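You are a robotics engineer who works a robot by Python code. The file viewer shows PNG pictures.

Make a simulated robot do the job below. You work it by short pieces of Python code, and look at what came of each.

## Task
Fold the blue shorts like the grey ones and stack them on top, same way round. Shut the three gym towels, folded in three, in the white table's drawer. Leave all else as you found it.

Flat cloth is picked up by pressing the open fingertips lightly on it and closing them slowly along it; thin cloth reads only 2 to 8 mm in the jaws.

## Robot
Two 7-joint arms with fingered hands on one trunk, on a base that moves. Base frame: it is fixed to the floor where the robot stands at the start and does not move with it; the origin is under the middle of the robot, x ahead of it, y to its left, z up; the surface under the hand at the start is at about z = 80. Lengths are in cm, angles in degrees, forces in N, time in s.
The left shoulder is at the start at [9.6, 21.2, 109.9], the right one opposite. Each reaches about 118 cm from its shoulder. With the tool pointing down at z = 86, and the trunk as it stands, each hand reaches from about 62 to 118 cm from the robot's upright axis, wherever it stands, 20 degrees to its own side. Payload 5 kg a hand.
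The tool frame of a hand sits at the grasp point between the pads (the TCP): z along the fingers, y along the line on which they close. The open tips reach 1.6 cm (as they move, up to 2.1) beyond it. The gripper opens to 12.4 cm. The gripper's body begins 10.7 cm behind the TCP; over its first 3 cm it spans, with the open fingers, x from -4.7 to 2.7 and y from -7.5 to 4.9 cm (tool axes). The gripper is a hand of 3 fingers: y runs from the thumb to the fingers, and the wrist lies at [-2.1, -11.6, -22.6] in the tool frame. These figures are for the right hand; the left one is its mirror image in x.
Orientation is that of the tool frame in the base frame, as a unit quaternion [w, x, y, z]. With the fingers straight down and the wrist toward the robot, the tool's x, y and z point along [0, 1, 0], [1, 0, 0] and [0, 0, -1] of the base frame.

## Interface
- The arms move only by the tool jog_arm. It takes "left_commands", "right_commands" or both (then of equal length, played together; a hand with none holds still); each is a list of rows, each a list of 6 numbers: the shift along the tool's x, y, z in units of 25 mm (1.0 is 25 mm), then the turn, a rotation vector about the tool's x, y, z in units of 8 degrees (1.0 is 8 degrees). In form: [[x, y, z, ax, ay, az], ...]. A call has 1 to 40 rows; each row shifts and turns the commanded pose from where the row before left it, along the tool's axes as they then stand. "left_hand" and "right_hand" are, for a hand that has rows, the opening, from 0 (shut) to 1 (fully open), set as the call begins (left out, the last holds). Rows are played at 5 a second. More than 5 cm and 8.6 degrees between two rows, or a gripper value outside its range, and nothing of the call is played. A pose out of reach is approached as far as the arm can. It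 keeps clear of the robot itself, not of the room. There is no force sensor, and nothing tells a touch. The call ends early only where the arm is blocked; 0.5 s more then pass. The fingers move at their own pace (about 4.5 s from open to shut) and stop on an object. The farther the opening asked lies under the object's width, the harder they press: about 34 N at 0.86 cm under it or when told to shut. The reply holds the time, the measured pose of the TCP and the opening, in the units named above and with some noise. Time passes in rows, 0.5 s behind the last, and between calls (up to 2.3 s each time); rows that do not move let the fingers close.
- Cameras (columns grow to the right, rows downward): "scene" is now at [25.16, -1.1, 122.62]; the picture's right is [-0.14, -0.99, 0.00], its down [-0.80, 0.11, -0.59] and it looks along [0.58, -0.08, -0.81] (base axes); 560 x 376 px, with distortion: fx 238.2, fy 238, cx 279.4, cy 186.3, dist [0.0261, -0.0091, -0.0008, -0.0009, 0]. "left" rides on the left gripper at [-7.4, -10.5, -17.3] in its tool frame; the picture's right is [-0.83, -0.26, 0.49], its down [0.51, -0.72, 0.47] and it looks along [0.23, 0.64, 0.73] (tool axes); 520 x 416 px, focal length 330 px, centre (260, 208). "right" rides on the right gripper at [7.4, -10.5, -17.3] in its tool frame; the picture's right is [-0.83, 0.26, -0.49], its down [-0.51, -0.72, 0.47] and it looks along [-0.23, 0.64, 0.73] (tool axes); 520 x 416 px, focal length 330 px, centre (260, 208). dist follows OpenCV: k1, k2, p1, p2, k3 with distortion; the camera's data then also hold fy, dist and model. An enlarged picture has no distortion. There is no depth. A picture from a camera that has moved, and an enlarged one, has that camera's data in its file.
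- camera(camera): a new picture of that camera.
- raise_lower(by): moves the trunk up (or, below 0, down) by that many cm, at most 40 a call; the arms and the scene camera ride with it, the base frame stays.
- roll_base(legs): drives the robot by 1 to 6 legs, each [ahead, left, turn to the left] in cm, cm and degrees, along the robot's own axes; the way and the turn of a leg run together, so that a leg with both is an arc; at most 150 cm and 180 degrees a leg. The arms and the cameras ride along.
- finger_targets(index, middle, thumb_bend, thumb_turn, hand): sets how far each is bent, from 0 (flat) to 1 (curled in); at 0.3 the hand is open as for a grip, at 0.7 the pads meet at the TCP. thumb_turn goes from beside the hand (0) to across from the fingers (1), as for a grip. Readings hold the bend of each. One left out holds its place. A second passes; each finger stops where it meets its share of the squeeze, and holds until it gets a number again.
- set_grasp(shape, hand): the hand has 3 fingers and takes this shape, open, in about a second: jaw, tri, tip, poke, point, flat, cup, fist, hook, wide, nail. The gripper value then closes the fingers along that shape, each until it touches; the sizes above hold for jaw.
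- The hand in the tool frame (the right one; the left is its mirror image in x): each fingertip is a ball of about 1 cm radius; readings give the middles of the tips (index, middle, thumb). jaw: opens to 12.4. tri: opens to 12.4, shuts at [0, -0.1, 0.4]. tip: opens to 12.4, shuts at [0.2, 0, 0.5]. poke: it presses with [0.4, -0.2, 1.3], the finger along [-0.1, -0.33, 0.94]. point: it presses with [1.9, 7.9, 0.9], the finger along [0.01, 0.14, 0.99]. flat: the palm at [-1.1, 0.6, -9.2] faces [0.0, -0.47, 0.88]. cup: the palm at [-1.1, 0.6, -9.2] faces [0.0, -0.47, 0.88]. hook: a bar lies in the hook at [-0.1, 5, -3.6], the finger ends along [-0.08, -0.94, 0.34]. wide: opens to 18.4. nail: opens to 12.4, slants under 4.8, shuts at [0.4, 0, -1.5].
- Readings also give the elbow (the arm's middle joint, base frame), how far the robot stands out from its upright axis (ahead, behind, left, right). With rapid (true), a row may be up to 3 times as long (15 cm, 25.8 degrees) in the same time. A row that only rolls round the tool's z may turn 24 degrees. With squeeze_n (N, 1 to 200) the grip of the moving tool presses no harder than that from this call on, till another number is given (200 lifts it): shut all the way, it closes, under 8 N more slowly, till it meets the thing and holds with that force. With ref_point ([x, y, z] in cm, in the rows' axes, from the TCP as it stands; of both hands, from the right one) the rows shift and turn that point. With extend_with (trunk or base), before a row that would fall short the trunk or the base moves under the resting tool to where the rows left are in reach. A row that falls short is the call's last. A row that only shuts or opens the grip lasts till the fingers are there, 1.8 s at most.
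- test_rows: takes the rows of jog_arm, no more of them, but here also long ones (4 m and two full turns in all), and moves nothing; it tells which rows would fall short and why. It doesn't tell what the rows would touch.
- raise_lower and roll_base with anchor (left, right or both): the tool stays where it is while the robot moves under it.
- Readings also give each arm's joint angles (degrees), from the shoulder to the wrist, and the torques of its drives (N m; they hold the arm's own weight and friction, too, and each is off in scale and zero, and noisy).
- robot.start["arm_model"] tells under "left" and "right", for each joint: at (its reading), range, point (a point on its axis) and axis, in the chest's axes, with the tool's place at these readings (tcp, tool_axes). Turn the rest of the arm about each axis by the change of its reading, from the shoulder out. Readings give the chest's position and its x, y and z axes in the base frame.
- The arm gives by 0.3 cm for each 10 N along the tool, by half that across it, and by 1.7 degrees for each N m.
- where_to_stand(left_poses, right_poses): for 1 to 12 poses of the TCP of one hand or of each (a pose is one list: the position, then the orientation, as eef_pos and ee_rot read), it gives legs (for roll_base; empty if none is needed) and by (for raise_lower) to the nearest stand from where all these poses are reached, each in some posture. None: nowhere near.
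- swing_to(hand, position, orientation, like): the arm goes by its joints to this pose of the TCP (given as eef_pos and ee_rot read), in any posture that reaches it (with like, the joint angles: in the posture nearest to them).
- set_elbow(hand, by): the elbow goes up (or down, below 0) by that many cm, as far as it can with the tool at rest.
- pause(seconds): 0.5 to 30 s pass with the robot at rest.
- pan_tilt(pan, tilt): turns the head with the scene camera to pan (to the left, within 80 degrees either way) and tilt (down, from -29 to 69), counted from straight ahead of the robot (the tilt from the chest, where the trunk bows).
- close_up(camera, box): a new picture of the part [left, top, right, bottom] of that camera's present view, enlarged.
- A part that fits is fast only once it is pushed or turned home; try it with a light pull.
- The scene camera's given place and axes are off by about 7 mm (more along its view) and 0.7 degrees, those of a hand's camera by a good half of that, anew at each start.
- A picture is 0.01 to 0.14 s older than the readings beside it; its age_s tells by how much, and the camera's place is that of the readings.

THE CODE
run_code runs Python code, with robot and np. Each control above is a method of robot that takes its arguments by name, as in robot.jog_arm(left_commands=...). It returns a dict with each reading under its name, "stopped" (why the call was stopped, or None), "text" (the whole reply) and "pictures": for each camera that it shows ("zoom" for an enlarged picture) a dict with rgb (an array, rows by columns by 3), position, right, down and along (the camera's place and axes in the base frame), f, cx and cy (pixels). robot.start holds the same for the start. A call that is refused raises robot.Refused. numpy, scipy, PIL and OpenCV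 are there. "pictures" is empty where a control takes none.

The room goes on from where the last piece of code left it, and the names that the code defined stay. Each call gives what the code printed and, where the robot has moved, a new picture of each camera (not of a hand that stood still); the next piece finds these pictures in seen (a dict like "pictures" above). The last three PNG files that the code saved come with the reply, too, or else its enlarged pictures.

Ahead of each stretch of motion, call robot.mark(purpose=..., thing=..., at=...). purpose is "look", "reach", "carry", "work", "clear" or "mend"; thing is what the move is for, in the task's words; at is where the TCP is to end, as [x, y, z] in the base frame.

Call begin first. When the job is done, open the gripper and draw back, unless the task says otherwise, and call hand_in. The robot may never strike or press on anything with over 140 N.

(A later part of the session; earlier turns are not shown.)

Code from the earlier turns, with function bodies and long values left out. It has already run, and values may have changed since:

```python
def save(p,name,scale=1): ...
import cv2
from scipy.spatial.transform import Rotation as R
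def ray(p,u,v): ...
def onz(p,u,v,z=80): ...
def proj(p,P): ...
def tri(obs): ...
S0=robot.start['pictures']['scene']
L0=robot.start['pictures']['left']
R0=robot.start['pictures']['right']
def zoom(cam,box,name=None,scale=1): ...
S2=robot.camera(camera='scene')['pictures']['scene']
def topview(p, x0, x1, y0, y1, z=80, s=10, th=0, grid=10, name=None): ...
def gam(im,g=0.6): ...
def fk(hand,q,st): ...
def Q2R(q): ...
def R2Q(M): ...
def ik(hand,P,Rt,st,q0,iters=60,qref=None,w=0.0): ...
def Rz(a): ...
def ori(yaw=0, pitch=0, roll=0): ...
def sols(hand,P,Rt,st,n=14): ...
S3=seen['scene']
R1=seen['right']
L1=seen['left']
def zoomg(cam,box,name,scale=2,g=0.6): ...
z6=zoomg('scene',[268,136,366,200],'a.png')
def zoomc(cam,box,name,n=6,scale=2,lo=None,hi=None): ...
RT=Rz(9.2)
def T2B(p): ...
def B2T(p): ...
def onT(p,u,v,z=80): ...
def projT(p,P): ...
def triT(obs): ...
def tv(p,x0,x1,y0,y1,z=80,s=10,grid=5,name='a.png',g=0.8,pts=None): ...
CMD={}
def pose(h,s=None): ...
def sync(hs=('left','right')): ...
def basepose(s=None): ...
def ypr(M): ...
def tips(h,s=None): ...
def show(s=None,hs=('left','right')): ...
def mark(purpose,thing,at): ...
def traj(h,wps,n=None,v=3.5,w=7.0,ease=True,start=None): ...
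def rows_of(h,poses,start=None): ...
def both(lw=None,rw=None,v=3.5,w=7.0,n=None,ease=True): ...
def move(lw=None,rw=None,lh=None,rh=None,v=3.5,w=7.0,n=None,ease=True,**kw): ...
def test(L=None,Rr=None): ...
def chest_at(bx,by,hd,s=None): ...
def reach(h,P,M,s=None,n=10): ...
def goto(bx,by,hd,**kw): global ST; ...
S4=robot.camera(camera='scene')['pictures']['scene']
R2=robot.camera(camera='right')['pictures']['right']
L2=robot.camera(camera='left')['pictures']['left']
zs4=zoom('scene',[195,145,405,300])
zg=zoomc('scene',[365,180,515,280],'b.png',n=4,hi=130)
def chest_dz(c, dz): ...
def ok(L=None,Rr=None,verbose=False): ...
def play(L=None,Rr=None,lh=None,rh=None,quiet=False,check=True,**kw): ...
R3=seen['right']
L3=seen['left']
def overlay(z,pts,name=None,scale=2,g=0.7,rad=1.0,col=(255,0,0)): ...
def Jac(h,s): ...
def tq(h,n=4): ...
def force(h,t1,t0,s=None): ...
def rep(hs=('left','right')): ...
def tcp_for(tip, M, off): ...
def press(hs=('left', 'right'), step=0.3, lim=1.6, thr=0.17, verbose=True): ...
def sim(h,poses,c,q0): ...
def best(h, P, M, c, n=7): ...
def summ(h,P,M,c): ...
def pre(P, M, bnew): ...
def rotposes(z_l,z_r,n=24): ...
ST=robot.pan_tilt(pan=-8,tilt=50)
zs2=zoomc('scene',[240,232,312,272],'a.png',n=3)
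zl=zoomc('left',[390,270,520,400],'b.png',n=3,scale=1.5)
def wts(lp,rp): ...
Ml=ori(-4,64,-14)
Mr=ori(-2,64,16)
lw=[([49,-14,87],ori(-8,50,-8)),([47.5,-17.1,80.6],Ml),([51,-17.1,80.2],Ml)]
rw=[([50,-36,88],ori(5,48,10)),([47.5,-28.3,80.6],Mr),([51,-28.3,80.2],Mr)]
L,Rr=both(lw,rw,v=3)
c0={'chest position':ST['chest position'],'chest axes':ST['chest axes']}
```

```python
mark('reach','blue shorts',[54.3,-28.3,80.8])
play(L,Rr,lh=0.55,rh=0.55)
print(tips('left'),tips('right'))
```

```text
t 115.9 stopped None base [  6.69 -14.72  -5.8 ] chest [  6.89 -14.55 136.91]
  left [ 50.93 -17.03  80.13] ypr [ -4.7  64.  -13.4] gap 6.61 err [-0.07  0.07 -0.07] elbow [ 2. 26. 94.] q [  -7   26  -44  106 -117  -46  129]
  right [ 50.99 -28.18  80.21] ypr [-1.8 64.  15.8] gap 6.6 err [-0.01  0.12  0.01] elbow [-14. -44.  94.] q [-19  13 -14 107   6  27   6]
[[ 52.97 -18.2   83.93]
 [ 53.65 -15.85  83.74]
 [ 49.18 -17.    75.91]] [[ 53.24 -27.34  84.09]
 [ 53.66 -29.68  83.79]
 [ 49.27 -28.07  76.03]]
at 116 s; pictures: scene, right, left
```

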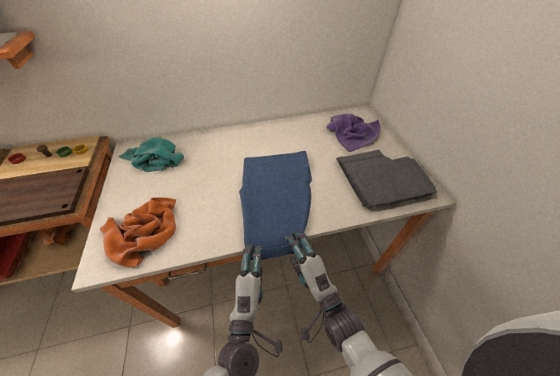

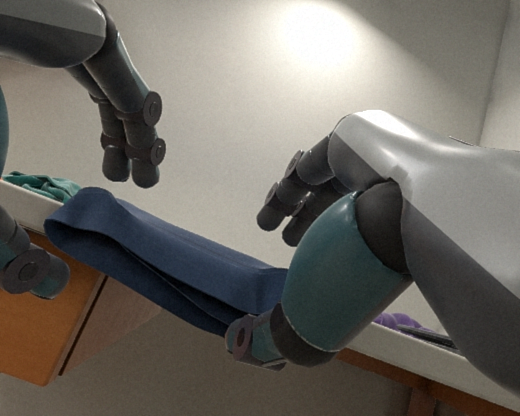

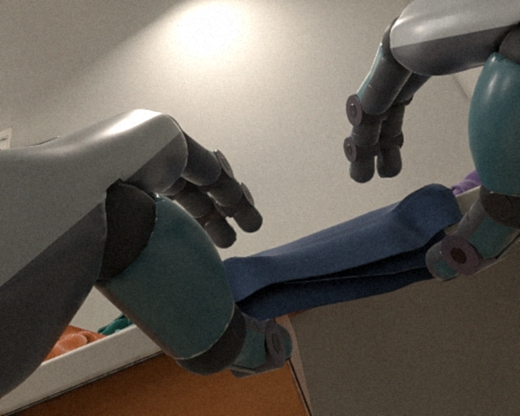

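```python
Ln=seen['left'];Rn=seen['right']
zl=zoomc('left',[220,170,490,370],None,n=2);zr=zoomc('right',[10,160,300,380],None,n=2)
pts=[[53.2,-17.1,76],[53.2,-28.3,76]]
overlay(zl,pts,'a.png',g=0.55);overlay(zr,pts,'b.png',g=0.55)
print('fold corner',triT([(zs2,122/2,511/2),(Rn,44,228)]))
```

```text
fold corner (array([ 52.31, -14.14,  78.26]), array([0.29, 0.29]))
at 116 s; pictures: a.png, b.png
```

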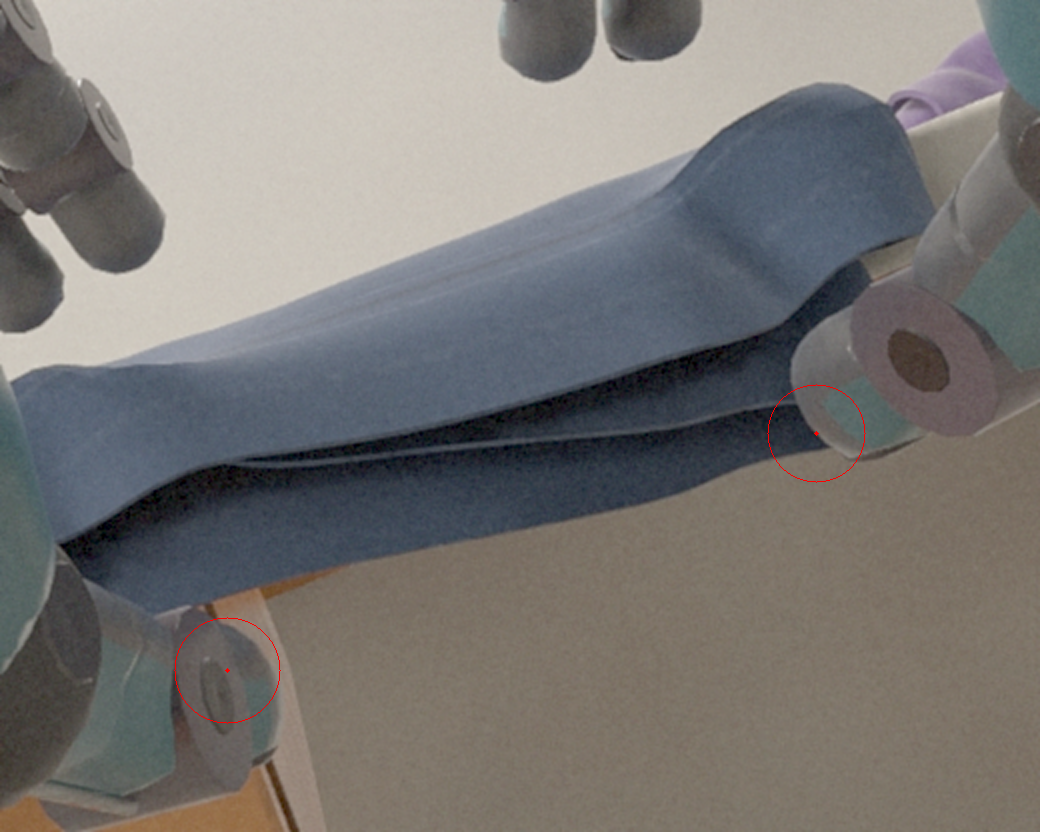

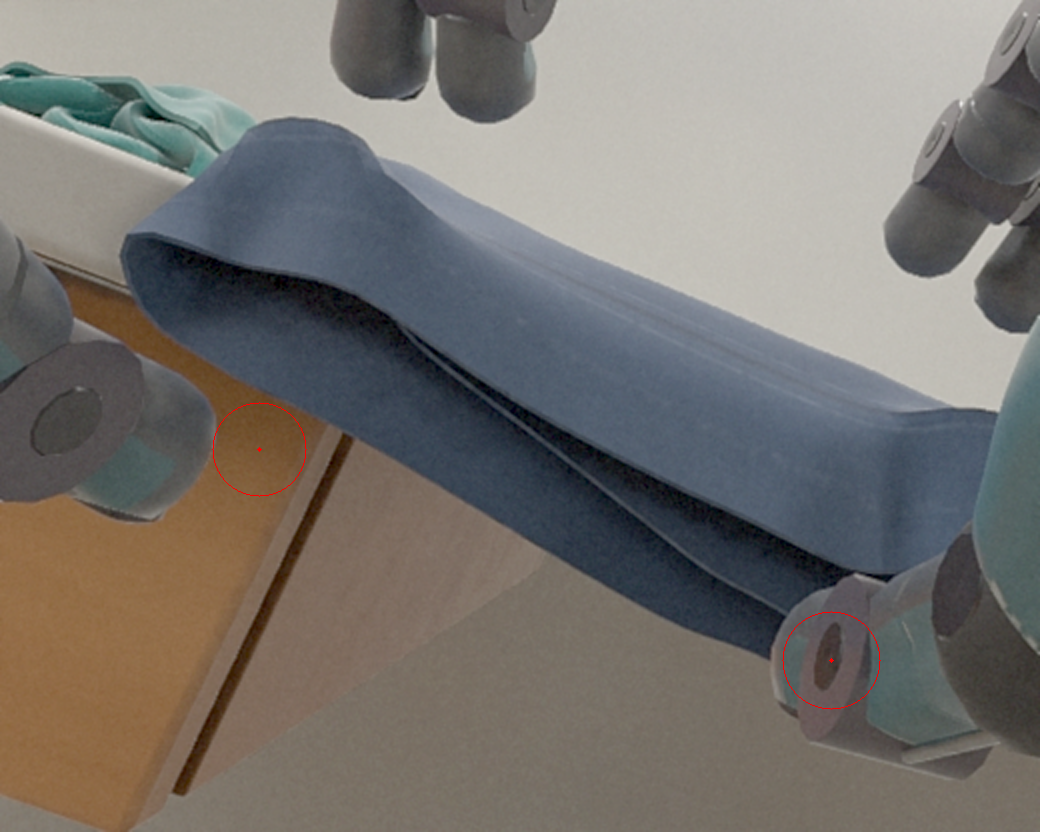

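```python
print('low edge bend',triT([(zl,680/2,494/2),(zr,690/2,630/2)]))
print('inner sheet bend',triT([(zl,680/2,427/2),(zr,715/2,575/2)]))
print('top sheet bend',triT([(zl,775/2,327/2),(zr,870/2,572/2)]))
print('drawer front corner',triT([(zl,260/2,590/2),(zr,352/2,436/2)]))
def onX(p,u,v,X):
    o,d=ray(p,u,v);o=B2T(o);d=B2T(d);return o+d*(X-o[0])/d[0]
for X in (52.5,53.5,54.5): print(X,onX(zl,160/2,612/2,X),onX(zl,450/2,545/2,X),onX(zl,815/2,450/2,X),onX(zr,260/2,385/2,X),onX(zr,765/2,658/2,X))
print('table edge top/bottom',onX(zr,100/2,145/2,55.5),onX(zr,100/2,278/2,55.5))
```

```text
low edge bend (array([ 53.09, -25.63,  75.78]), array([0.12, 0.12]))
inner sheet bend (array([ 51.56, -25.65,  76.97]), array([0.1, 0.1]))
top sheet bend (array([ 52.93, -28.41,  77.84]), array([0.09, 0.09]))
drawer front corner (array([ 54.54, -18.14,  76.78]), array([0.14, 0.14]))
52.5 [ 52.5  -16.43  77.35] [ 52.5  -21.47  76.6 ] [ 52.5  -27.86  75.82] [ 52.5  -16.85  77.11] [ 52.5  -27.07  75.74]
53.5 [ 53.5  -16.33  77.29] [ 53.5 -21.6  76.5] [ 53.5  -28.26  75.69] [ 53.5  -16.5   77.02] [ 53.5  -27.16  75.59]
54.5 [ 54.5  -16.24  77.22] [ 54.5  -21.72  76.4 ] [ 54.5  -28.67  75.55] [ 54.5  -16.14  76.94] [ 54.5  -27.25  75.45]
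table edge top/bottom [ 55.5  -10.69  80.17] [ 55.5  -11.98  77.7 ]
at 116 s; pictures: none, as the robot has not moved
```

```python
print('drawer front low right corner',triT([(S0,284,201),(Rn,46,387),(Ln,302,430)][:2]))
zd=zoomc('scene',[125,240,260,300],'a.png',n=2)
zr2=zoomc('right',[0,220,180,400],'b.png',n=2,scale=1.5)
```

```text
drawer front low right corner (array([ 57.83, -16.7 ,  67.65]), array([0.08, 0.08]))
at 116 s; pictures: a.png, b.png
```

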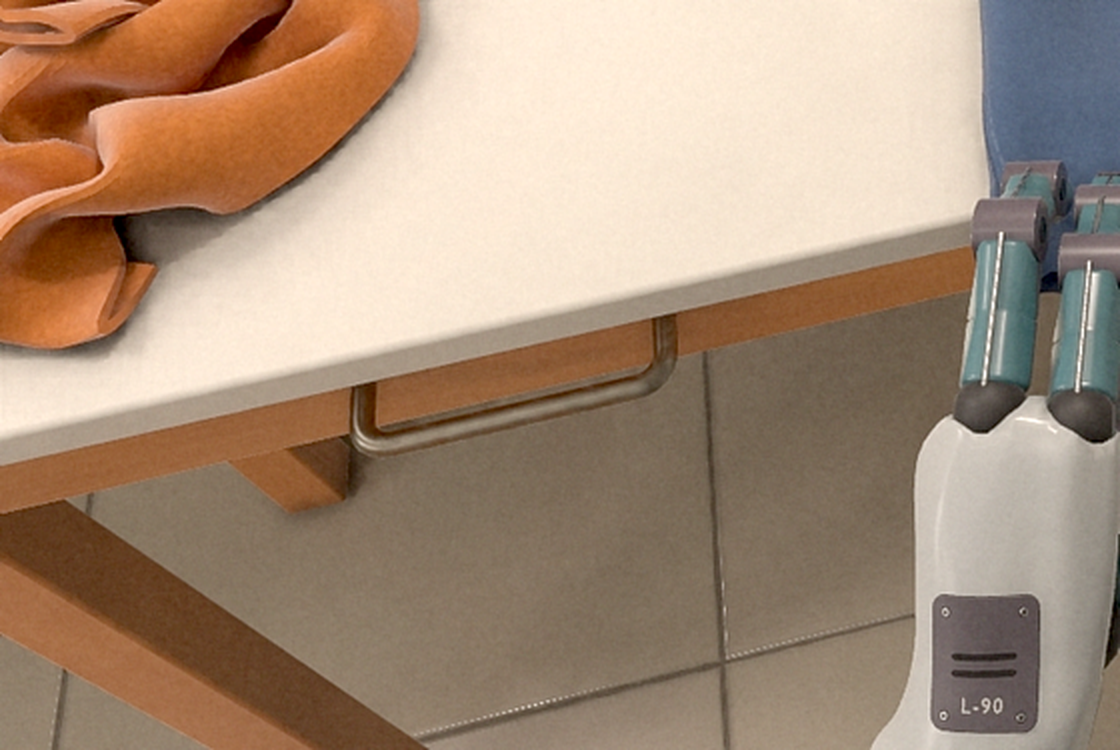

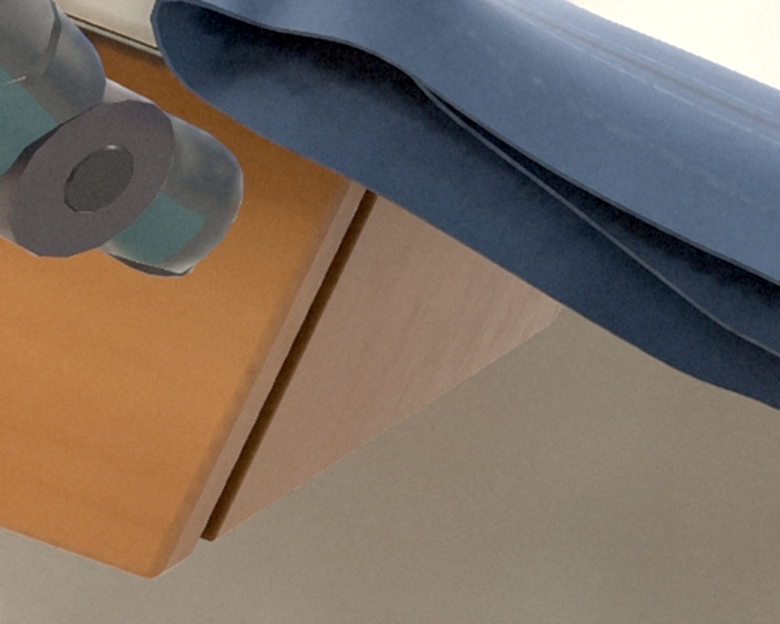

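```python
th7=[0,-5.4,0.3]
f=lambda M,x,y,z:(tcp_for([x,y,z],M,th7),M)
lw=[f(Ml,49.5,-17.1,75.2),f(Ml,54.2,-17.1,75.2),f(Ml,53.9,-17.1,76.0)]
rw=[f(Mr,49.5,-28.2,74.3),f(Mr,54.3,-28.2,74.3),f(Mr,53.9,-28.2,76.0)]
move(lw,rw,lh=0.7,rh=0.7,v=1.2);print(tips('left'),tips('right'))
L,Rr=both([([53.6,-17.1,80.9],Ml)],[([53.6,-28.2,80.9],Mr)],n=13,ease=False)
play(L+[L[-1]]*3,Rr+[Rr[-1]]*3,lh=0,rh=0);print(tips('left'),tips('right'))
zl=zoomc('left',[220,170,490,370],'a.png',n=2);zr=zoomc('right',[10,160,300,380],'b.png',n=2)
```

```text
t 118.1 stopped None base [  6.7  -14.72  -5.8 ] chest [  6.92 -14.56 136.94]
  left [ 55.96 -17.12  80.86] ypr [ -4.6  64.  -13.3] gap 8.38 err [-0.04  0.06 -0.12] elbow [ 5. 25. 93.] q [  -3   24  -42  104 -114  -42  129]
  right [ 56.04 -28.33  80.98] ypr [-1.9 63.9 15.7] gap 8.32 err [0.04 0.02 0.  ] elbow [-10. -44.  92.] q [-14  12 -14 105   6  24   6]
[[ 58.41 -18.31  85.56]
 [ 59.13 -15.97  85.33]
 [ 53.84 -17.02  75.86]] [[ 58.64 -27.55  85.65]
 [ 59.12 -29.89  85.37]
 [ 53.94 -28.19  75.96]]
t 121.8 stopped None base [  6.7  -14.72  -5.8 ] chest [  6.79 -14.52 136.95]
  left [ 53.39 -17.12  80.95] ypr [ -4.5  64.1 -13.5] gap 0.0 err [-0.21 -0.02  0.05] elbow [ 3. 25. 93.] q [  -5   25  -43  106 -115  -44  129]
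  right [ 53.56 -28.14  81.21] ypr [-1.9 64.3 15.8] gap 0.98 err [-0.04  0.06  0.31] elbow [-12. -44.  93.] q [-17  13 -14 106   6  25   6]
[[ 53.95 -18.22  81.42]
 [ 54.94 -16.    81.67]
 [ 53.19 -17.18  79.31]] [[ 53.55 -27.24  80.97]
 [ 54.18 -29.2   80.95]
 [ 52.66 -27.93  79.03]]
at 123 s; pictures: scene, right, left, a.png, b.png
```

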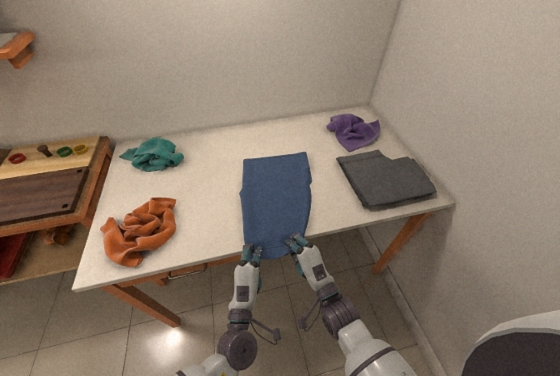

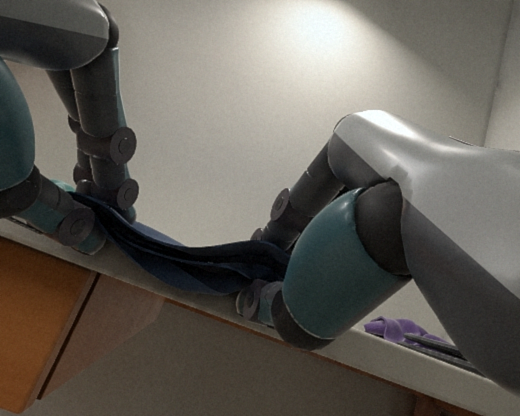

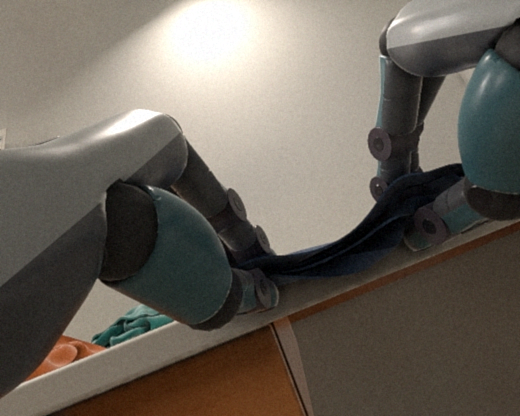

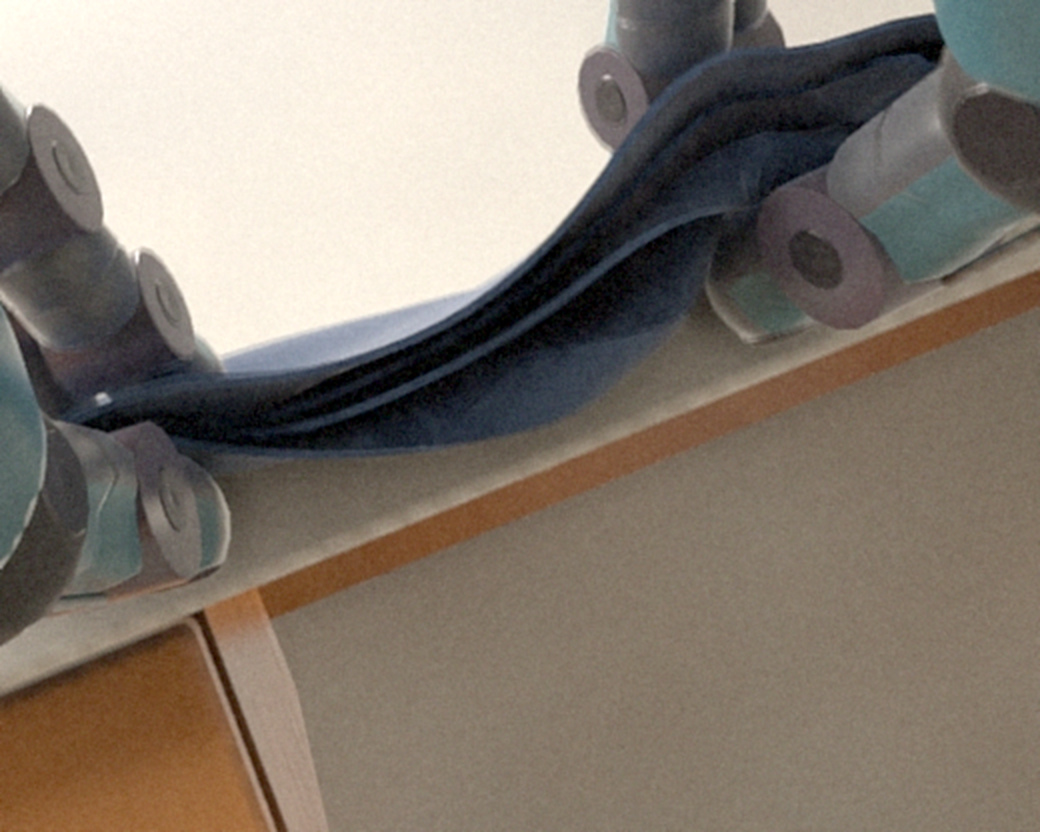

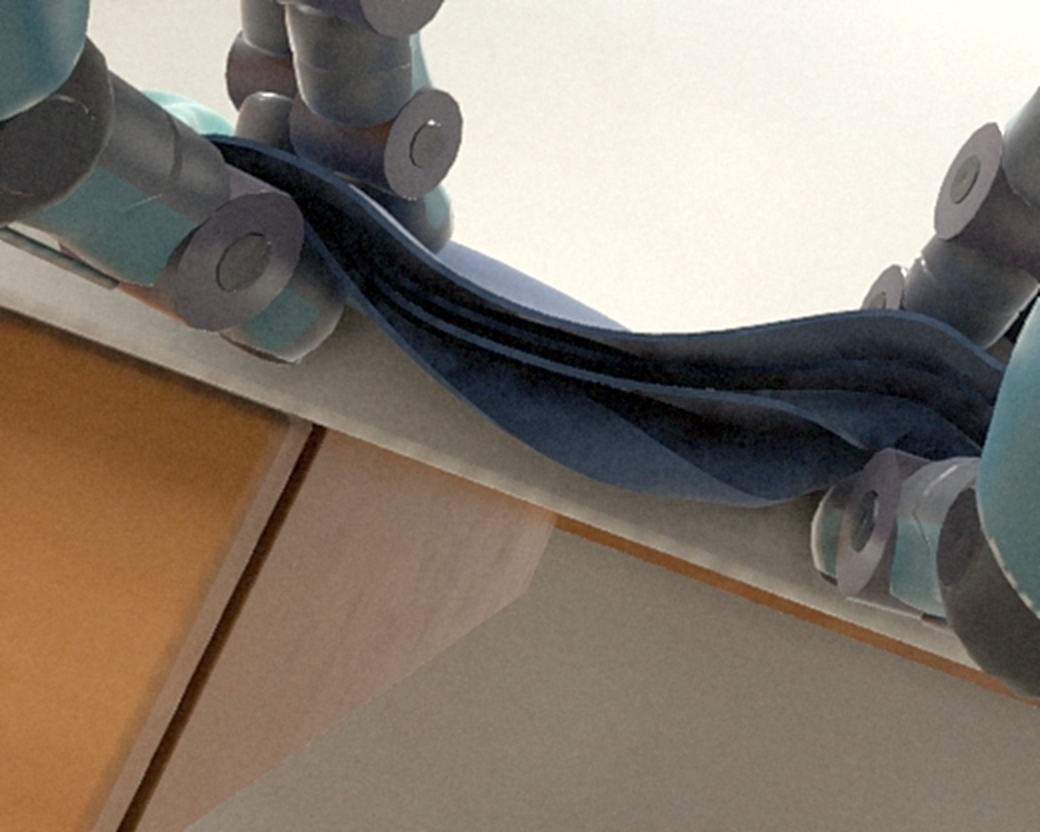

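```python
BS=(15,-17,-26)
def oL(p,yaw=0): return ori(yaw-4,p,-14)
def oR(p,yaw=0): return ori(yaw-2,p,16)
YL=-61.0;YR=YL-11.8
pl=pre([80,YL,131],oL(36),BS);pr=pre([80,YR,131],oR(36),BS);print(pl[0],ypr(pl[1]),pr[0],ypr(pr[1]))
lw=[([55,-16.9,86],oL(60)),([64,-18,100],oL(48)),([76,-24,118],oL(38,8)),pl]
rw=[([55,-28.5,86],oR(60)),([64,-29.8,100],oR(48)),([77.64,-35.68,118],oR(38,8)),pr]
L,Rr=both(lw,rw,v=3);print(len(L),ok(L,Rr,verbose=True))
print([round(float(np.linalg.norm(a[0]-b[0])),1) for a,b in zip(L,Rr)])
c=chest_at(*BS)
for h,s,Y,o_ in (('left',L,YL,oL),('right',Rr,YR,oR)):
    o=sim(h,s,c0,ST[h+'_joint angles'])
    s2=traj(h,[([83,Y,129],o_(36)),([70,Y,119],o_(30)),([56,Y,105],o_(25)),([70,Y,100],o_(8)),([84,Y,86],o_(-12))],start=(np.array([80,Y,131.]),o_(36)))
    o2=sim(h,s2,c,o[-1][0])
    for x in o[::5]+o[-1:]+o2[::4]+o2[-1:]: print(h,x[0].round(),round(x[1],1),x[2][3].round(),x[2][5].round())
```

```text
[ 82.9  -33.57 131.  ] [ 16.2  36.  -14. ] [ 86.97 -44.64 131.  ] [18.2 36.  16. ]
every row is in reach
25 True
[11.2, 11.3, 11.5, 11.7, 11.8, 11.8, 11.8, 11.8, 11.9, 11.9, 12.0, 12.0, 12.0, 12.0, 12.0, 11.9, 11.9, 11.9, 11.9, 11.9, 11.8, 11.8, 11.8, 11.8, 11.8]
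left [  -5.   25.  -42.  106. -114.  -43.  128.] 0.0 [ 3. 25. 93.] [30. -8. 80.]
left [ -9.  17. -29. 123. -75. -24.  85.] 0.0 [-0. 20. 92.] [35. -8. 94.]
left [ 14.  21. -35. 131. -31. -52.  55.] 0.0 [18. 21. 92.] [ 43. -10. 110.]
left [ 35.  10. -35. 126. -20. -75.  45.] 0.0 [34. 11. 95.] [ 52. -16. 125.]
left [ 52.  -4. -35. 112. -26. -89.  44.] 0.0 [ 44.  -2. 103.] [ 58. -27. 137.]
left [ 59. -10. -35. 104. -30. -92.  46.] 0.0 [ 47.  -7. 107.] [ 60. -32. 141.]
left [ 58.  -9. -35. 103. -30. -91.  46.] 0.0 [ 55. -23. 108.] [ 59. -52. 141.]
left [ 53.  -9. -37. 104. -31. -91.  48.] 0.0 [ 53. -22. 104.] [ 58. -52. 136.]
left [ 41. -11. -47. 112. -39. -97.  54.] 0.0 [ 45. -20.  98.] [ 46. -52. 129.]
left [ 31. -10. -57. 113. -46. -97.  62.] 0.0 [ 38. -16.  94.] [ 37. -52. 120.]
left [ 35. -10. -39. 103. -26. -93.  57.] 0.0 [ 42. -18.  95.] [ 54. -52. 120.]
left [ 42.  -9. -26.  84. -11. -86.  54.] 0.0 [ 47. -19.  98.] [ 70. -53. 114.]
left [ 46.  -9. -22.  69.  -5. -80.  52.] 0.0 [ 50. -20. 101.] [ 78. -53. 109.]
left [ 46.  -9. -22.  69.  -5. -80.  52.] 0.0 [ 50. -20. 101.] [ 78. -53. 109.]
right [-17.  13. -14. 107.   6.  24.   6.] 0.0 [-12. -44.  93.] [ 29. -36.  80.]
right [-13.  13. -11. 124.   9.  -5.   7.] 0.0 [-10. -44.  92.] [ 34. -36.  95.]
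right [  6.  14.  -9. 130.  15. -39.  12.] 0.0 [  6. -47.  90.] [ 44. -39. 111.]
right [ 29.  22.  -8. 124.  31. -58.  15.] 0.0 [ 23. -55.  95.] [ 54. -45. 125.]
right [ 49.  29.  -8. 107.  54. -63.   5.] 0.0 [ 34. -61. 106.] [ 65. -54. 137.]
right [ 57.  30.  -8.  97.  64. -66.  -2.] 0.0 [ 37. -62. 110.] [ 69. -59. 141.]
right [ 57.  29.  -8.  96.  63. -66.  -3.] 0.0 [ 27. -72. 111.] [ 59. -80. 141.]
right [ 52.  30.  -8.  97.  64. -65.  -4.] 0.0 [ 24. -71. 108.] [ 57. -80. 136.]
right [ 32.  38.   2. 111.  69. -65.  -5.] 0.0 [ 10. -71. 103.] [ 45. -80. 128.]
right [ 13.  39.  11. 116.  74. -62. -12.] 0.0 [ -1. -67. 100.] [ 36. -80. 120.]
right [ 36.  36. -10.  99.  62. -70.  -4.] 0.0 [ 13. -70. 103.] [ 53. -81. 119.]
right [ 52.  26. -23.  71.  55. -74.  -6.] 0.0 [ 28. -68. 106.] [ 69. -81. 114.]
right [ 60.  19. -28.  50.  53. -72. -12.] 0.0 [ 35. -65. 110.] [ 77. -81. 109.]
right [ 60.  19. -28.  50.  53. -72. -12.] 0.0 [ 35. -65. 110.] [ 77. -81. 109.]
at 123 s; pictures: scene
```

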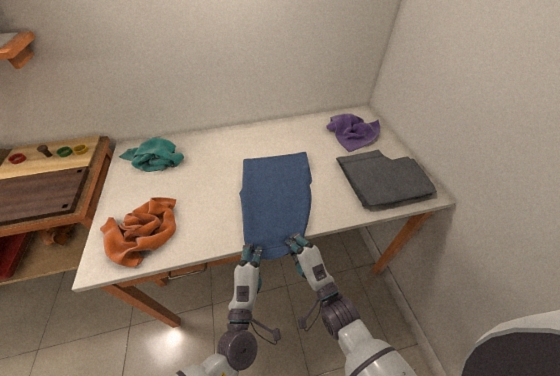

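```python
mark('carry','blue shorts',[80,YR,131])
play(L,Rr)
ST=robot.pan_tilt(pan=-15,tilt=35)
```

```text
t 128.0 stopped None base [  6.7  -14.72  -5.8 ] chest [  6.91 -14.56 136.94]
  left [ 82.81 -33.86 130.85] ypr [ 16.   36.  -14.1] gap 0.0 err [-0.09 -0.29 -0.15] elbow [ 51.  -1. 112.] q [ 66  -1 -45 104 -20 -98  57]
  right [ 86.87 -44.41 130.82] ypr [18.3 36.  16. ] gap 0.24 err [-0.11  0.23 -0.18] elbow [ 37. -62. 110.] q [ 57  29  -7  97  63 -66  -2]
at 129 s; pictures: scene, right, left
```

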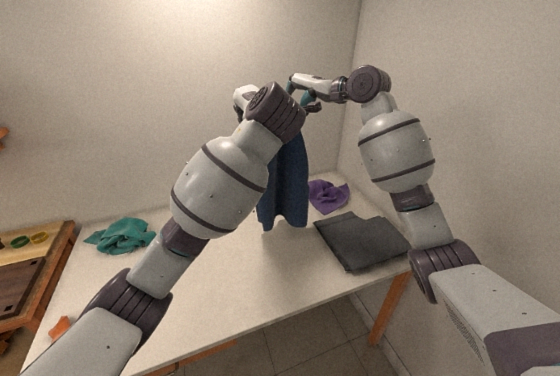

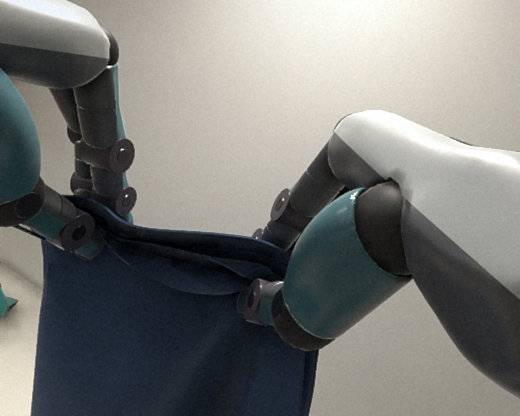

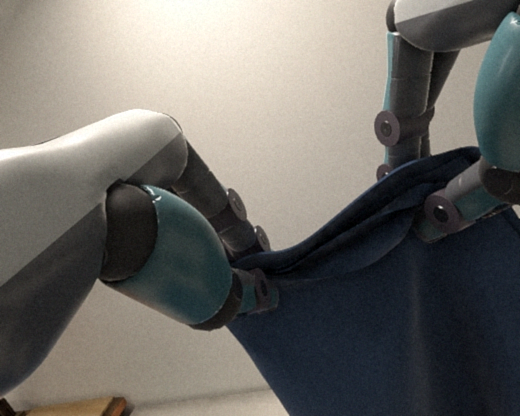

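```python
Sn=seen['scene']
zs=zoomc('scene',[215,110,355,250],'a.png',n=3)
for u,v in ((263,231),(279,215),(306,226),(257,221)): print((u,v),onT(Sn,u,v,86))
```

```text
(263, 231) [ 85.8 -35.8  86. ]
(279, 215) [ 92.38 -44.99  86.  ]
(306, 226) [ 82.35 -52.91  86.  ]
(257, 221) [ 92.12 -35.16  86.  ]
at 132 s; pictures: a.png
```

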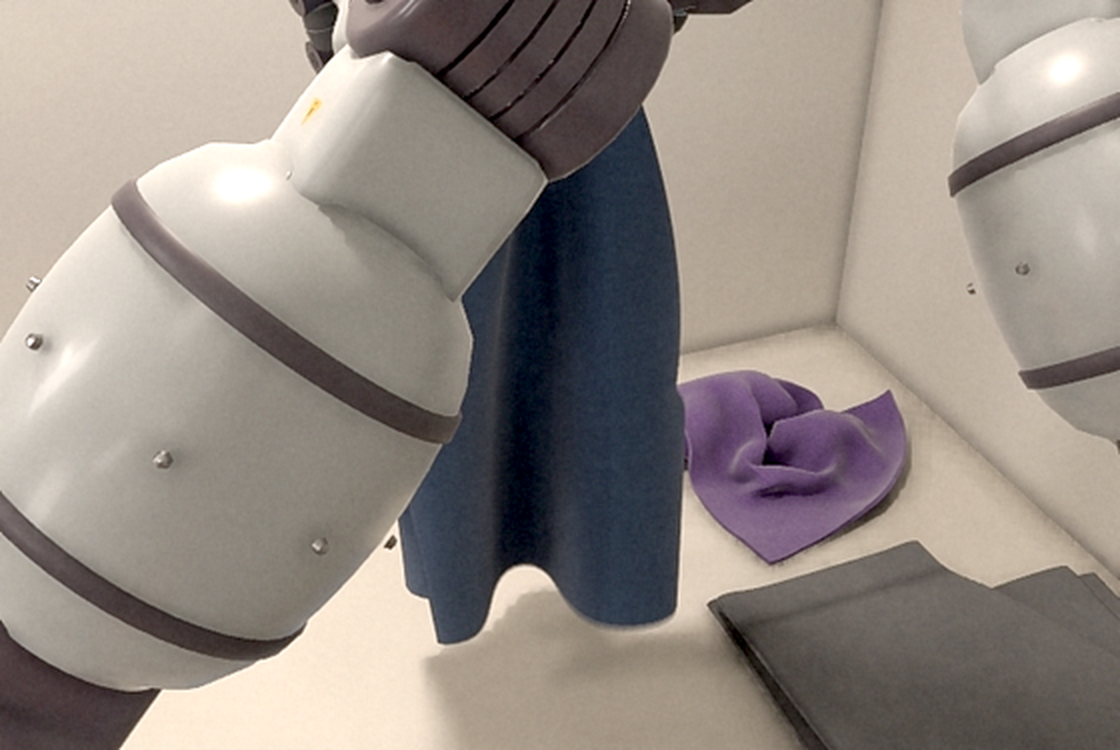

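```python
def rigid(dpos=(0,0,0),rot=np.eye(3),sp=None,base=None):
    (a,A),(b,B)=base or (CMD['left'],CMD['right']);m=(a+b)/2;d=(a-b)/2
    if sp is not None: d=d/np.linalg.norm(d)*sp/2
    return (m+dpos+rot@d,rot@A),(m+dpos-rot@d,rot@B)
ax=Rz(20)@np.array([1.,0,0])
l,r_=rigid([0,0,3.5],R.from_rotvec(ax*np.radians(11)).as_matrix(),sp=11.2)
move([l],[r_],v=2,w=3)
zs=zoomc('scene',[215,110,355,250],'a.png',n=2)
```

```text
t 136.2 stopped None base [  6.7  -14.72  -5.8 ] chest [  6.99 -14.56 136.89]
  left [ 82.98 -34.03 135.46] ypr [ 8.3 34.3 -0.6] gap 0.0 err [-0.06 -0.09 -0.11] elbow [ 55.  -1. 119.] q [  76   -1  -48   99  -13 -105   51]
  right [ 86.77 -44.25 133.48] ypr [10.1 34.8 29.4] gap 0.24 err [-0.06  0.01  0.05] elbow [ 38. -61. 110.] q [ 58  28  -5  95  66 -68   5]
at 136 s; pictures: scene, right, left, a.png
```

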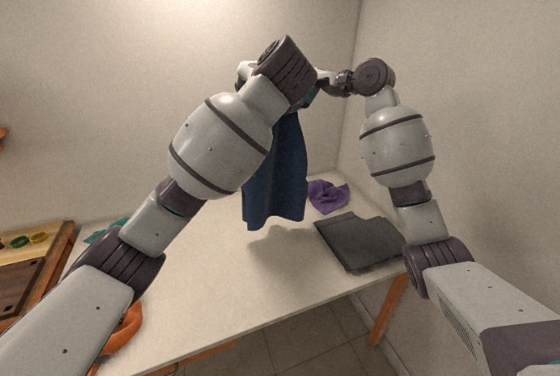

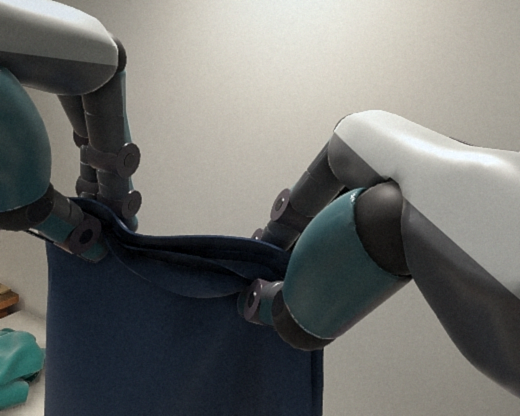

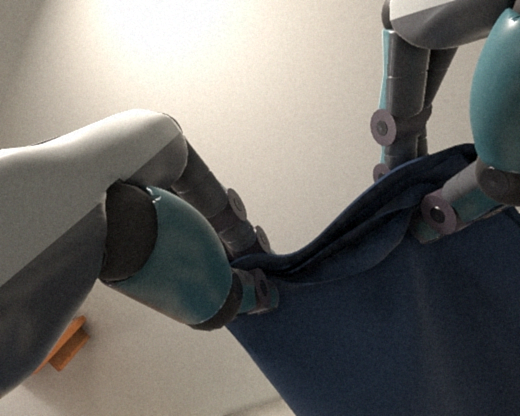

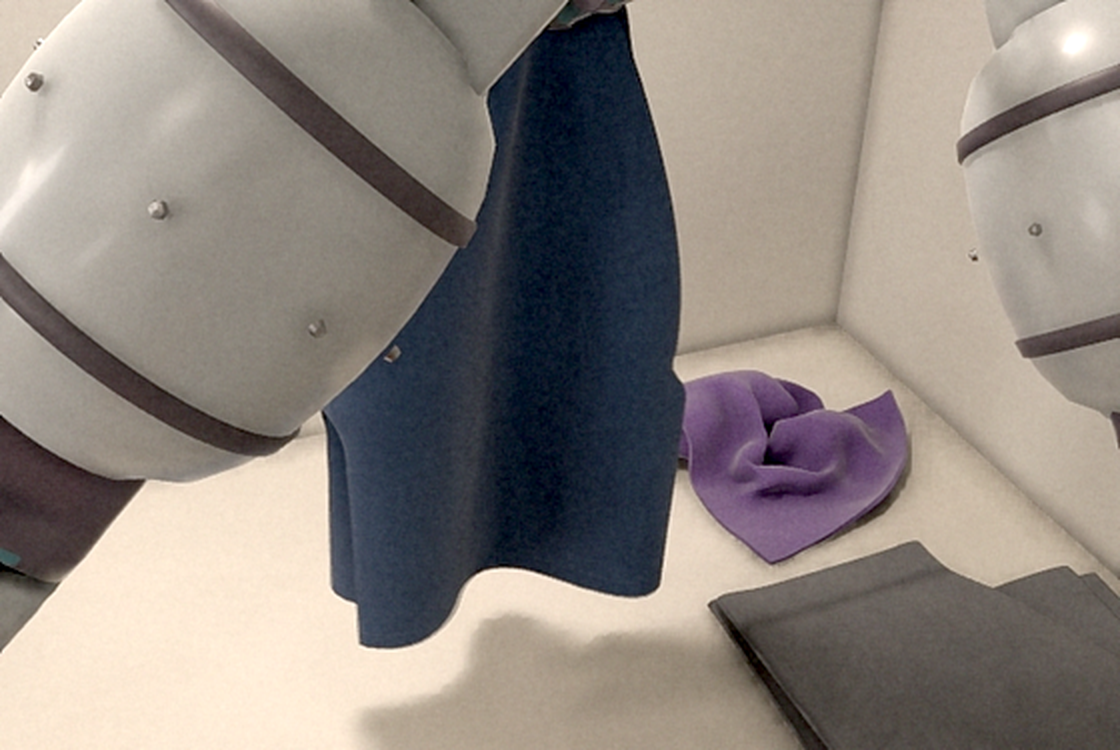

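```python
def grip(X,Y,z,tilt,pl_,pr_,rl=-12,rr=12,sp=11.2,yaw=0):
    d=Rz(yaw)@np.array([0,np.cos(np.radians(tilt)),np.sin(np.radians(tilt))])*sp/2;m=np.array([X,Y,z],float)
    return (m+d,ori(yaw-3,pl_,rl)),(m-d,ori(yaw-1,pr_,rr))
l,r_=grip(80,-69.5,133.5,8,42,31,-11,12)
move([pre(*l,BS)],[pre(*r_,BS)],v=2,w=5,quiet=True)
c=chest_at(*BS);print(B2T(fk('right',ST['right_joint angles'],c)[2][5]),B2T(fk('right',ST['right_joint angles'],c)[2][3]))
goto(*BS)
ST=robot.pan_tilt(pan=-12,tilt=38);print(ST['stands out'])
```

```text
[ 58.86 -81.37 145.19] [ 28.48 -73.8  113.84]
t 142.3 stopped None base [ 15.63 -16.92 -26.  ] chest [ 15.48 -16.81 136.88]
  left [ 79.9  -64.05 134.16] ypr [ -3.1  42.  -11. ] gap 0.0 err [0. 0. 0.] elbow [ 64. -21. 116.] q [ 73  -1 -52  98 -23 -99  61]
  right [ 79.94 -75.03 132.81] ypr [-1.3 31.1 12.2] gap 0.24 err [0. 0. 0.] elbow [ 28. -74. 114.] q [ 62  31 -10  94  62 -72  -2]
[87.0, 26.0, 29.0, 54.0]
at 143 s; pictures: scene, right, left
```

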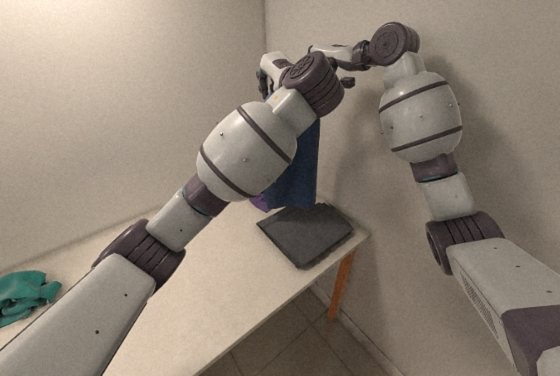

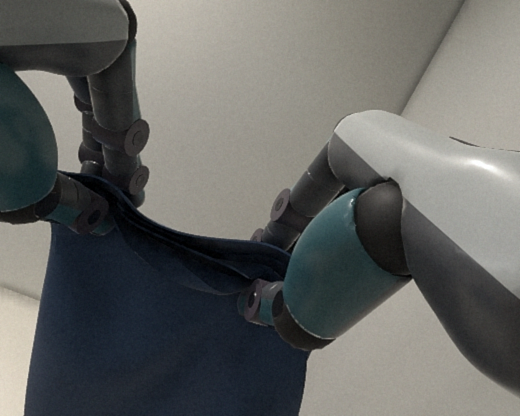

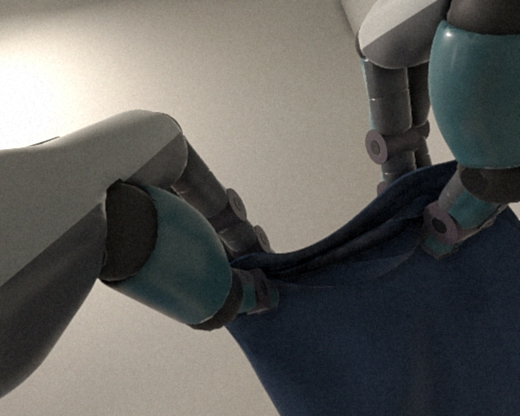

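```python
zs=zoomc('scene',[240,165,380,275],None,n=3)
# grey reference heights from two head views
print('grey waist right',triT([(z6,410/2,115/2),(zg,420/2,77/2)]),'near right',triT([(z6,1077/2,325/2),(zg,1056/2,482/2)]),'near left',triT([(z6,565/2,635/2),(zg,450/2,615/2)]),'far left',triT([(z6,50/2,292/2),(zg,72/2,143/2)]),'hem right',triT([(z6,693/2,107/2),(zg,695/2,143/2)]))
overlay(zs,[[81,y,87.5] for y in (-62,-70,-80,-88)]+[[81,y,82.5] for y in (-62,-70,-80,-88)],'a.png',rad=0.4)
```

```text
grey waist right (array([ 89.7 , -81.27,  79.63]), array([0.05, 0.05])) near right (array([ 61.44, -89.75,  80.66]), array([0.11, 0.11])) near left (array([ 61.7 , -61.61,  80.58]), array([0.04, 0.04])) far left (array([ 89.37, -61.16,  79.56]), array([0.01, 0.01])) hem right (array([ 81.95, -90.8 ,  80.12]), array([0.17, 0.17]))
at 146 s; pictures: a.png
```

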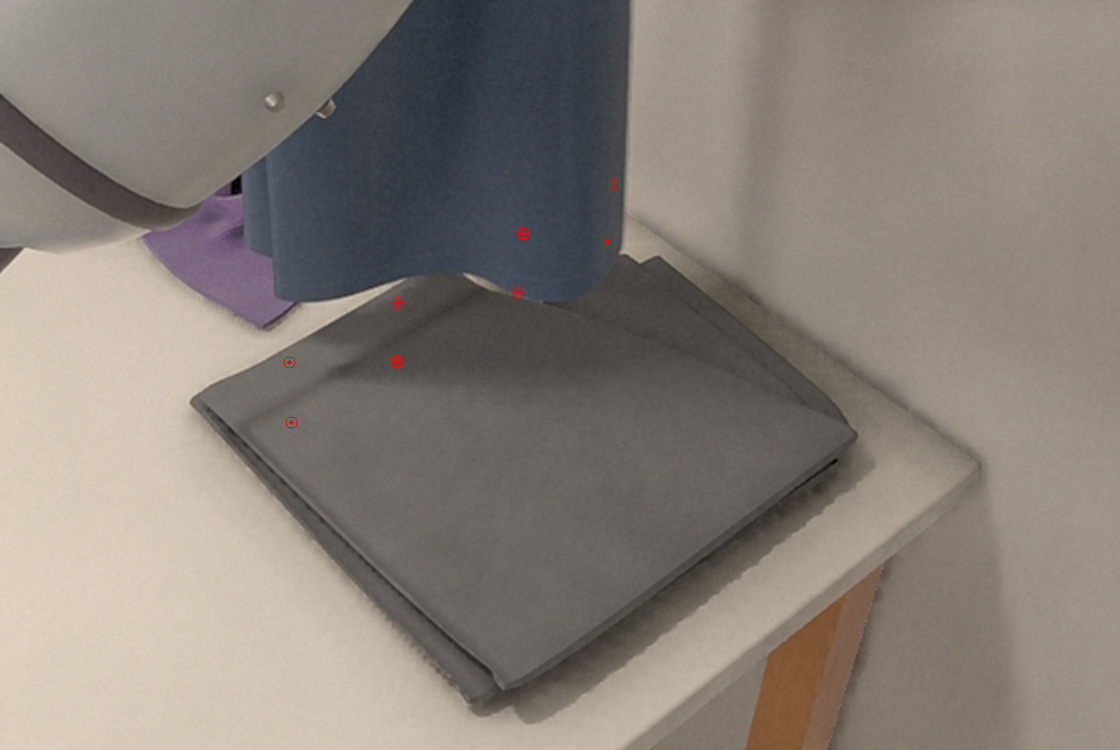

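```python
from scipy.optimize import least_squares
from scipy.spatial import cKDTree
def corr(p,x):
    A=np.array([p['right'],p['down'],p['along']]).T
    U,_,Vt=np.linalg.svd(A);A=U@Vt
    A2=A@R.from_rotvec(np.radians(x[3:6])).as_matrix();q=dict(p)
    q['position']=np.array(p['position'])+A@x[:3];q['right'],q['down'],q['along']=A2.T;return q
def normpts(p,uv):
    f=p['f'];fy=p.get('fy',f)
    if p.get('dist') is not None:
        K=np.array([[f,0,p['cx']],[0,fy,p['cy']],[0,0,1.]]);return cv2.undistortPoints(uv[:,None,:].astype(float),K,np.array(p['dist'],float))[:,0]
    return (uv-[p['cx'],p['cy']])/[f,fy]
def backp(p,n,z):
    d=np.array(p['along'])+n[:,:1]*np.array(p['right'])+n[:,1:]*np.array(p['down']);o=np.array(p['position'])
    return (o+d*((z-o[2])/d[:,2:]))[:,:2]
def bluecont(p):
    im=cv2.resize(cv2.GaussianBlur(p['rgb'],(0,0),0.6),None,fx=4,fy=4,interpolation=cv2.INTER_CUBIC).astype(float)
    m=((im[...,2]-im[...,0])>5)&((im[...,2]-im[...,1])>0)
    m=cv2.morphologyEx(m.astype(np.uint8),cv2.MORPH_OPEN,np.ones((7,7)));m=cv2.morphologyEx(m,cv2.MORPH_CLOSE,np.ones((5,5)))
    c=max(cv2.findContours(m,cv2.RETR_EXTERNAL,cv2.CHAIN_APPROX_NONE)[0],key=cv2.contourArea)[:,0].astype(float)
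    k=(c[:,0]>8)&(c[:,1]>8)&(c[:,0]<m.shape[1]-9)&(c[:,1]<m.shape[0]-9)
    return normpts(p,(c[k]+.5)/4-.5)
views=[('s',S0),('s',S2),('s',S3),('r',R0),('r',R1),('r',R2),('r',R3),('l',L0),('l',L1),('l',L2),('l',L3)]
ref=bluecont(zs4);cs=[bluecont(p)[::14] for _,p in views]
def res(x,det=False):
    X={'s':x[:6],'r':x[6:12],'l':x[12:18]};z=80.35
    Pr=backp(corr(zs4,X['s']),ref,z);tr_=cKDTree(Pr);tg=np.roll(Pr,-12,0)-np.roll(Pr,12,0);tg/=np.linalg.norm(tg,axis=1)[:,None]+1e-9
    out=[]
    for (k,p),c in zip(views,cs):
        P=backp(corr(p,X[k]),c,z);d,i=tr_.query(P);v=P-Pr[i];e=v[:,0]*tg[i,1]-v[:,1]*tg[i,0]
        e=np.sign(e)*np.sqrt(np.log1p((e/0.4)**2))*np.sqrt(12/len(c));out.append(e)
        if det: print(k,round(float(np.median(d)),2),end='; ')
    return np.r_[np.concatenate(out),x[:6]/[.5,.5,.8,.6,.6,.6],x[6:]/0.35]
res(np.zeros(18),True);print()
sol=least_squares(res,np.zeros(18),diff_step=None,x_scale=1,jac='3-point');XC=sol.x;res(XC,True);print();print(XC.reshape(3,6))
```

```text
s 0.38; s 0.41; s 0.29; r 0.6; r 0.58; r 0.41; r 0.86; l 0.25; l 0.14; l 0.17; l 2.02; 
s 0.14; s 0.14; s 0.22; r 0.05; r 0.06; r 0.08; r 0.95; l 0.06; l 0.08; l 0.04; l 1.86; 
[[ 0.38  0.27 -0.49  0.19 -0.18  0.82]
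 [ 0.14 -0.19 -0.44  0.16  0.09  0.11]
 [ 0.08  0.06  0.18 -0.16 -0.26 -0.02]]
at 146 s; pictures: none, as the robot has not moved
```

```python
XK={'scene':XC[:6],'right':XC[6:12],'left':XC[12:18]}
def cal(p,cam): return corr(p,XK[cam])
def zoom(cam,box,name=None,scale=1):
    z=cal(robot.close_up(camera=cam,box=[int(b) for b in box])['pictures']['zoom'],cam)
    if name: save(z,name,scale)
    return z
def pic(cam): return cal(robot.camera(camera=cam)['pictures'][cam],cam)
z6c=cal(z6,'scene');zgc=cal(zg,'scene');zsc=cal(zs,'scene');R1c=cal(R1,'right')
print('near right',triT([(z6c,1077/2,325/2),(zgc,1056/2,482/2),(zsc,857/2,434/2),(R1c,385,378)]))
print('near left',triT([(z6c,565/2,635/2),(zgc,450/2,615/2),(zsc,505/2,684/2)]))
for n,uv in (('waist right',(420,77)),('near right',(1056,482)),('near left',(450,615)),('far left',(72,143)),('hem right',(695,143))): print(n,onT(zgc,uv[0]/2,uv[1]/2,82.2))
S4c=cal(S4,'scene');print('table FR',onT(S4c,532,262,80),onT(zsc,978/2,462/2,80),'wall',onT(zsc,640/2,218/2,80),'FL',onT(cal(S0,'scene'),17,246,80))
for z in (86,87.5,89): print(z,[onT(zsc,u/2,v/2,z)[:2] for u,v in ((247,250),(277,298),(440,275),(570,302),(622,250))])
```

```text
near right (array([ 60.04, -87.68,  81.7 ]), array([0.14, 0.07, 0.08, 0.14]))
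near left (array([ 60.19, -59.81,  82.42]), array([0.16, 0.14, 0.03]))
waist right [ 86.51 -78.13  82.2 ]
near right [ 59.76 -87.01  82.2 ]
near left [ 60.3  -59.81  82.2 ]
far left [ 86.45 -58.98  82.2 ]
hem right [ 79.32 -87.74  82.2 ]
table FR [ 54.23 -91.17  80.  ] [ 54.92 -92.8   80.  ] wall [ 82.9  -93.54  80.  ] FL [56.37 36.45 80.  ]
86 [array([ 91.8 , -66.58]), array([ 87.05, -65.44]), array([ 82.36, -74.48]), array([ 75.57, -79.  ]), array([ 76.91, -84.85])]
87.5 [array([ 90.36, -65.65]), array([ 85.72, -64.54]), array([ 81.13, -73.39]), array([ 74.49, -77.81]), array([ 75.81, -83.52])]
89 [array([ 88.93, -64.73]), array([ 84.39, -63.65]), array([ 79.91, -72.29]), array([ 73.42, -76.61]), array([ 74.7, -82.2])]
at 146 s; pictures: none, as the robot has not moved
```

```python
mark('carry','blue shorts',[72,-75,121])
g=[grip(85,-70.3,131,8,42,31,-11,11),grip(80,-70.3,127,7,41,30,-11,11),grip(72,-69.8,121.5,5,39,29,-11,12)]
move([a for a,b in g],[b for a,b in g],v=1.6)
zs=zoomc('scene',[240,165,380,275],'a.png',n=2)
```

```text
t 149.8 stopped None base [ 15.63 -16.91 -26.  ] chest [ 15.45 -16.81 136.89]
  left [ 71.95 -64.25 121.93] ypr [ -2.9  39.3 -11.2] gap 0.0 err [-0.05 -0.03 -0.06] elbow [ 59. -20. 109.] q [  63   -2  -59  104  -30 -103   67]
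  right [ 72.05 -75.33 121.  ] ypr [-0.8 29.3 11.9] gap 0.24 err [ 0.05  0.05 -0.01] elbow [ 18. -73. 107.] q [ 45  37  -4 104  66 -67  -5]
at 150 s; pictures: scene, right, left, a.png
```

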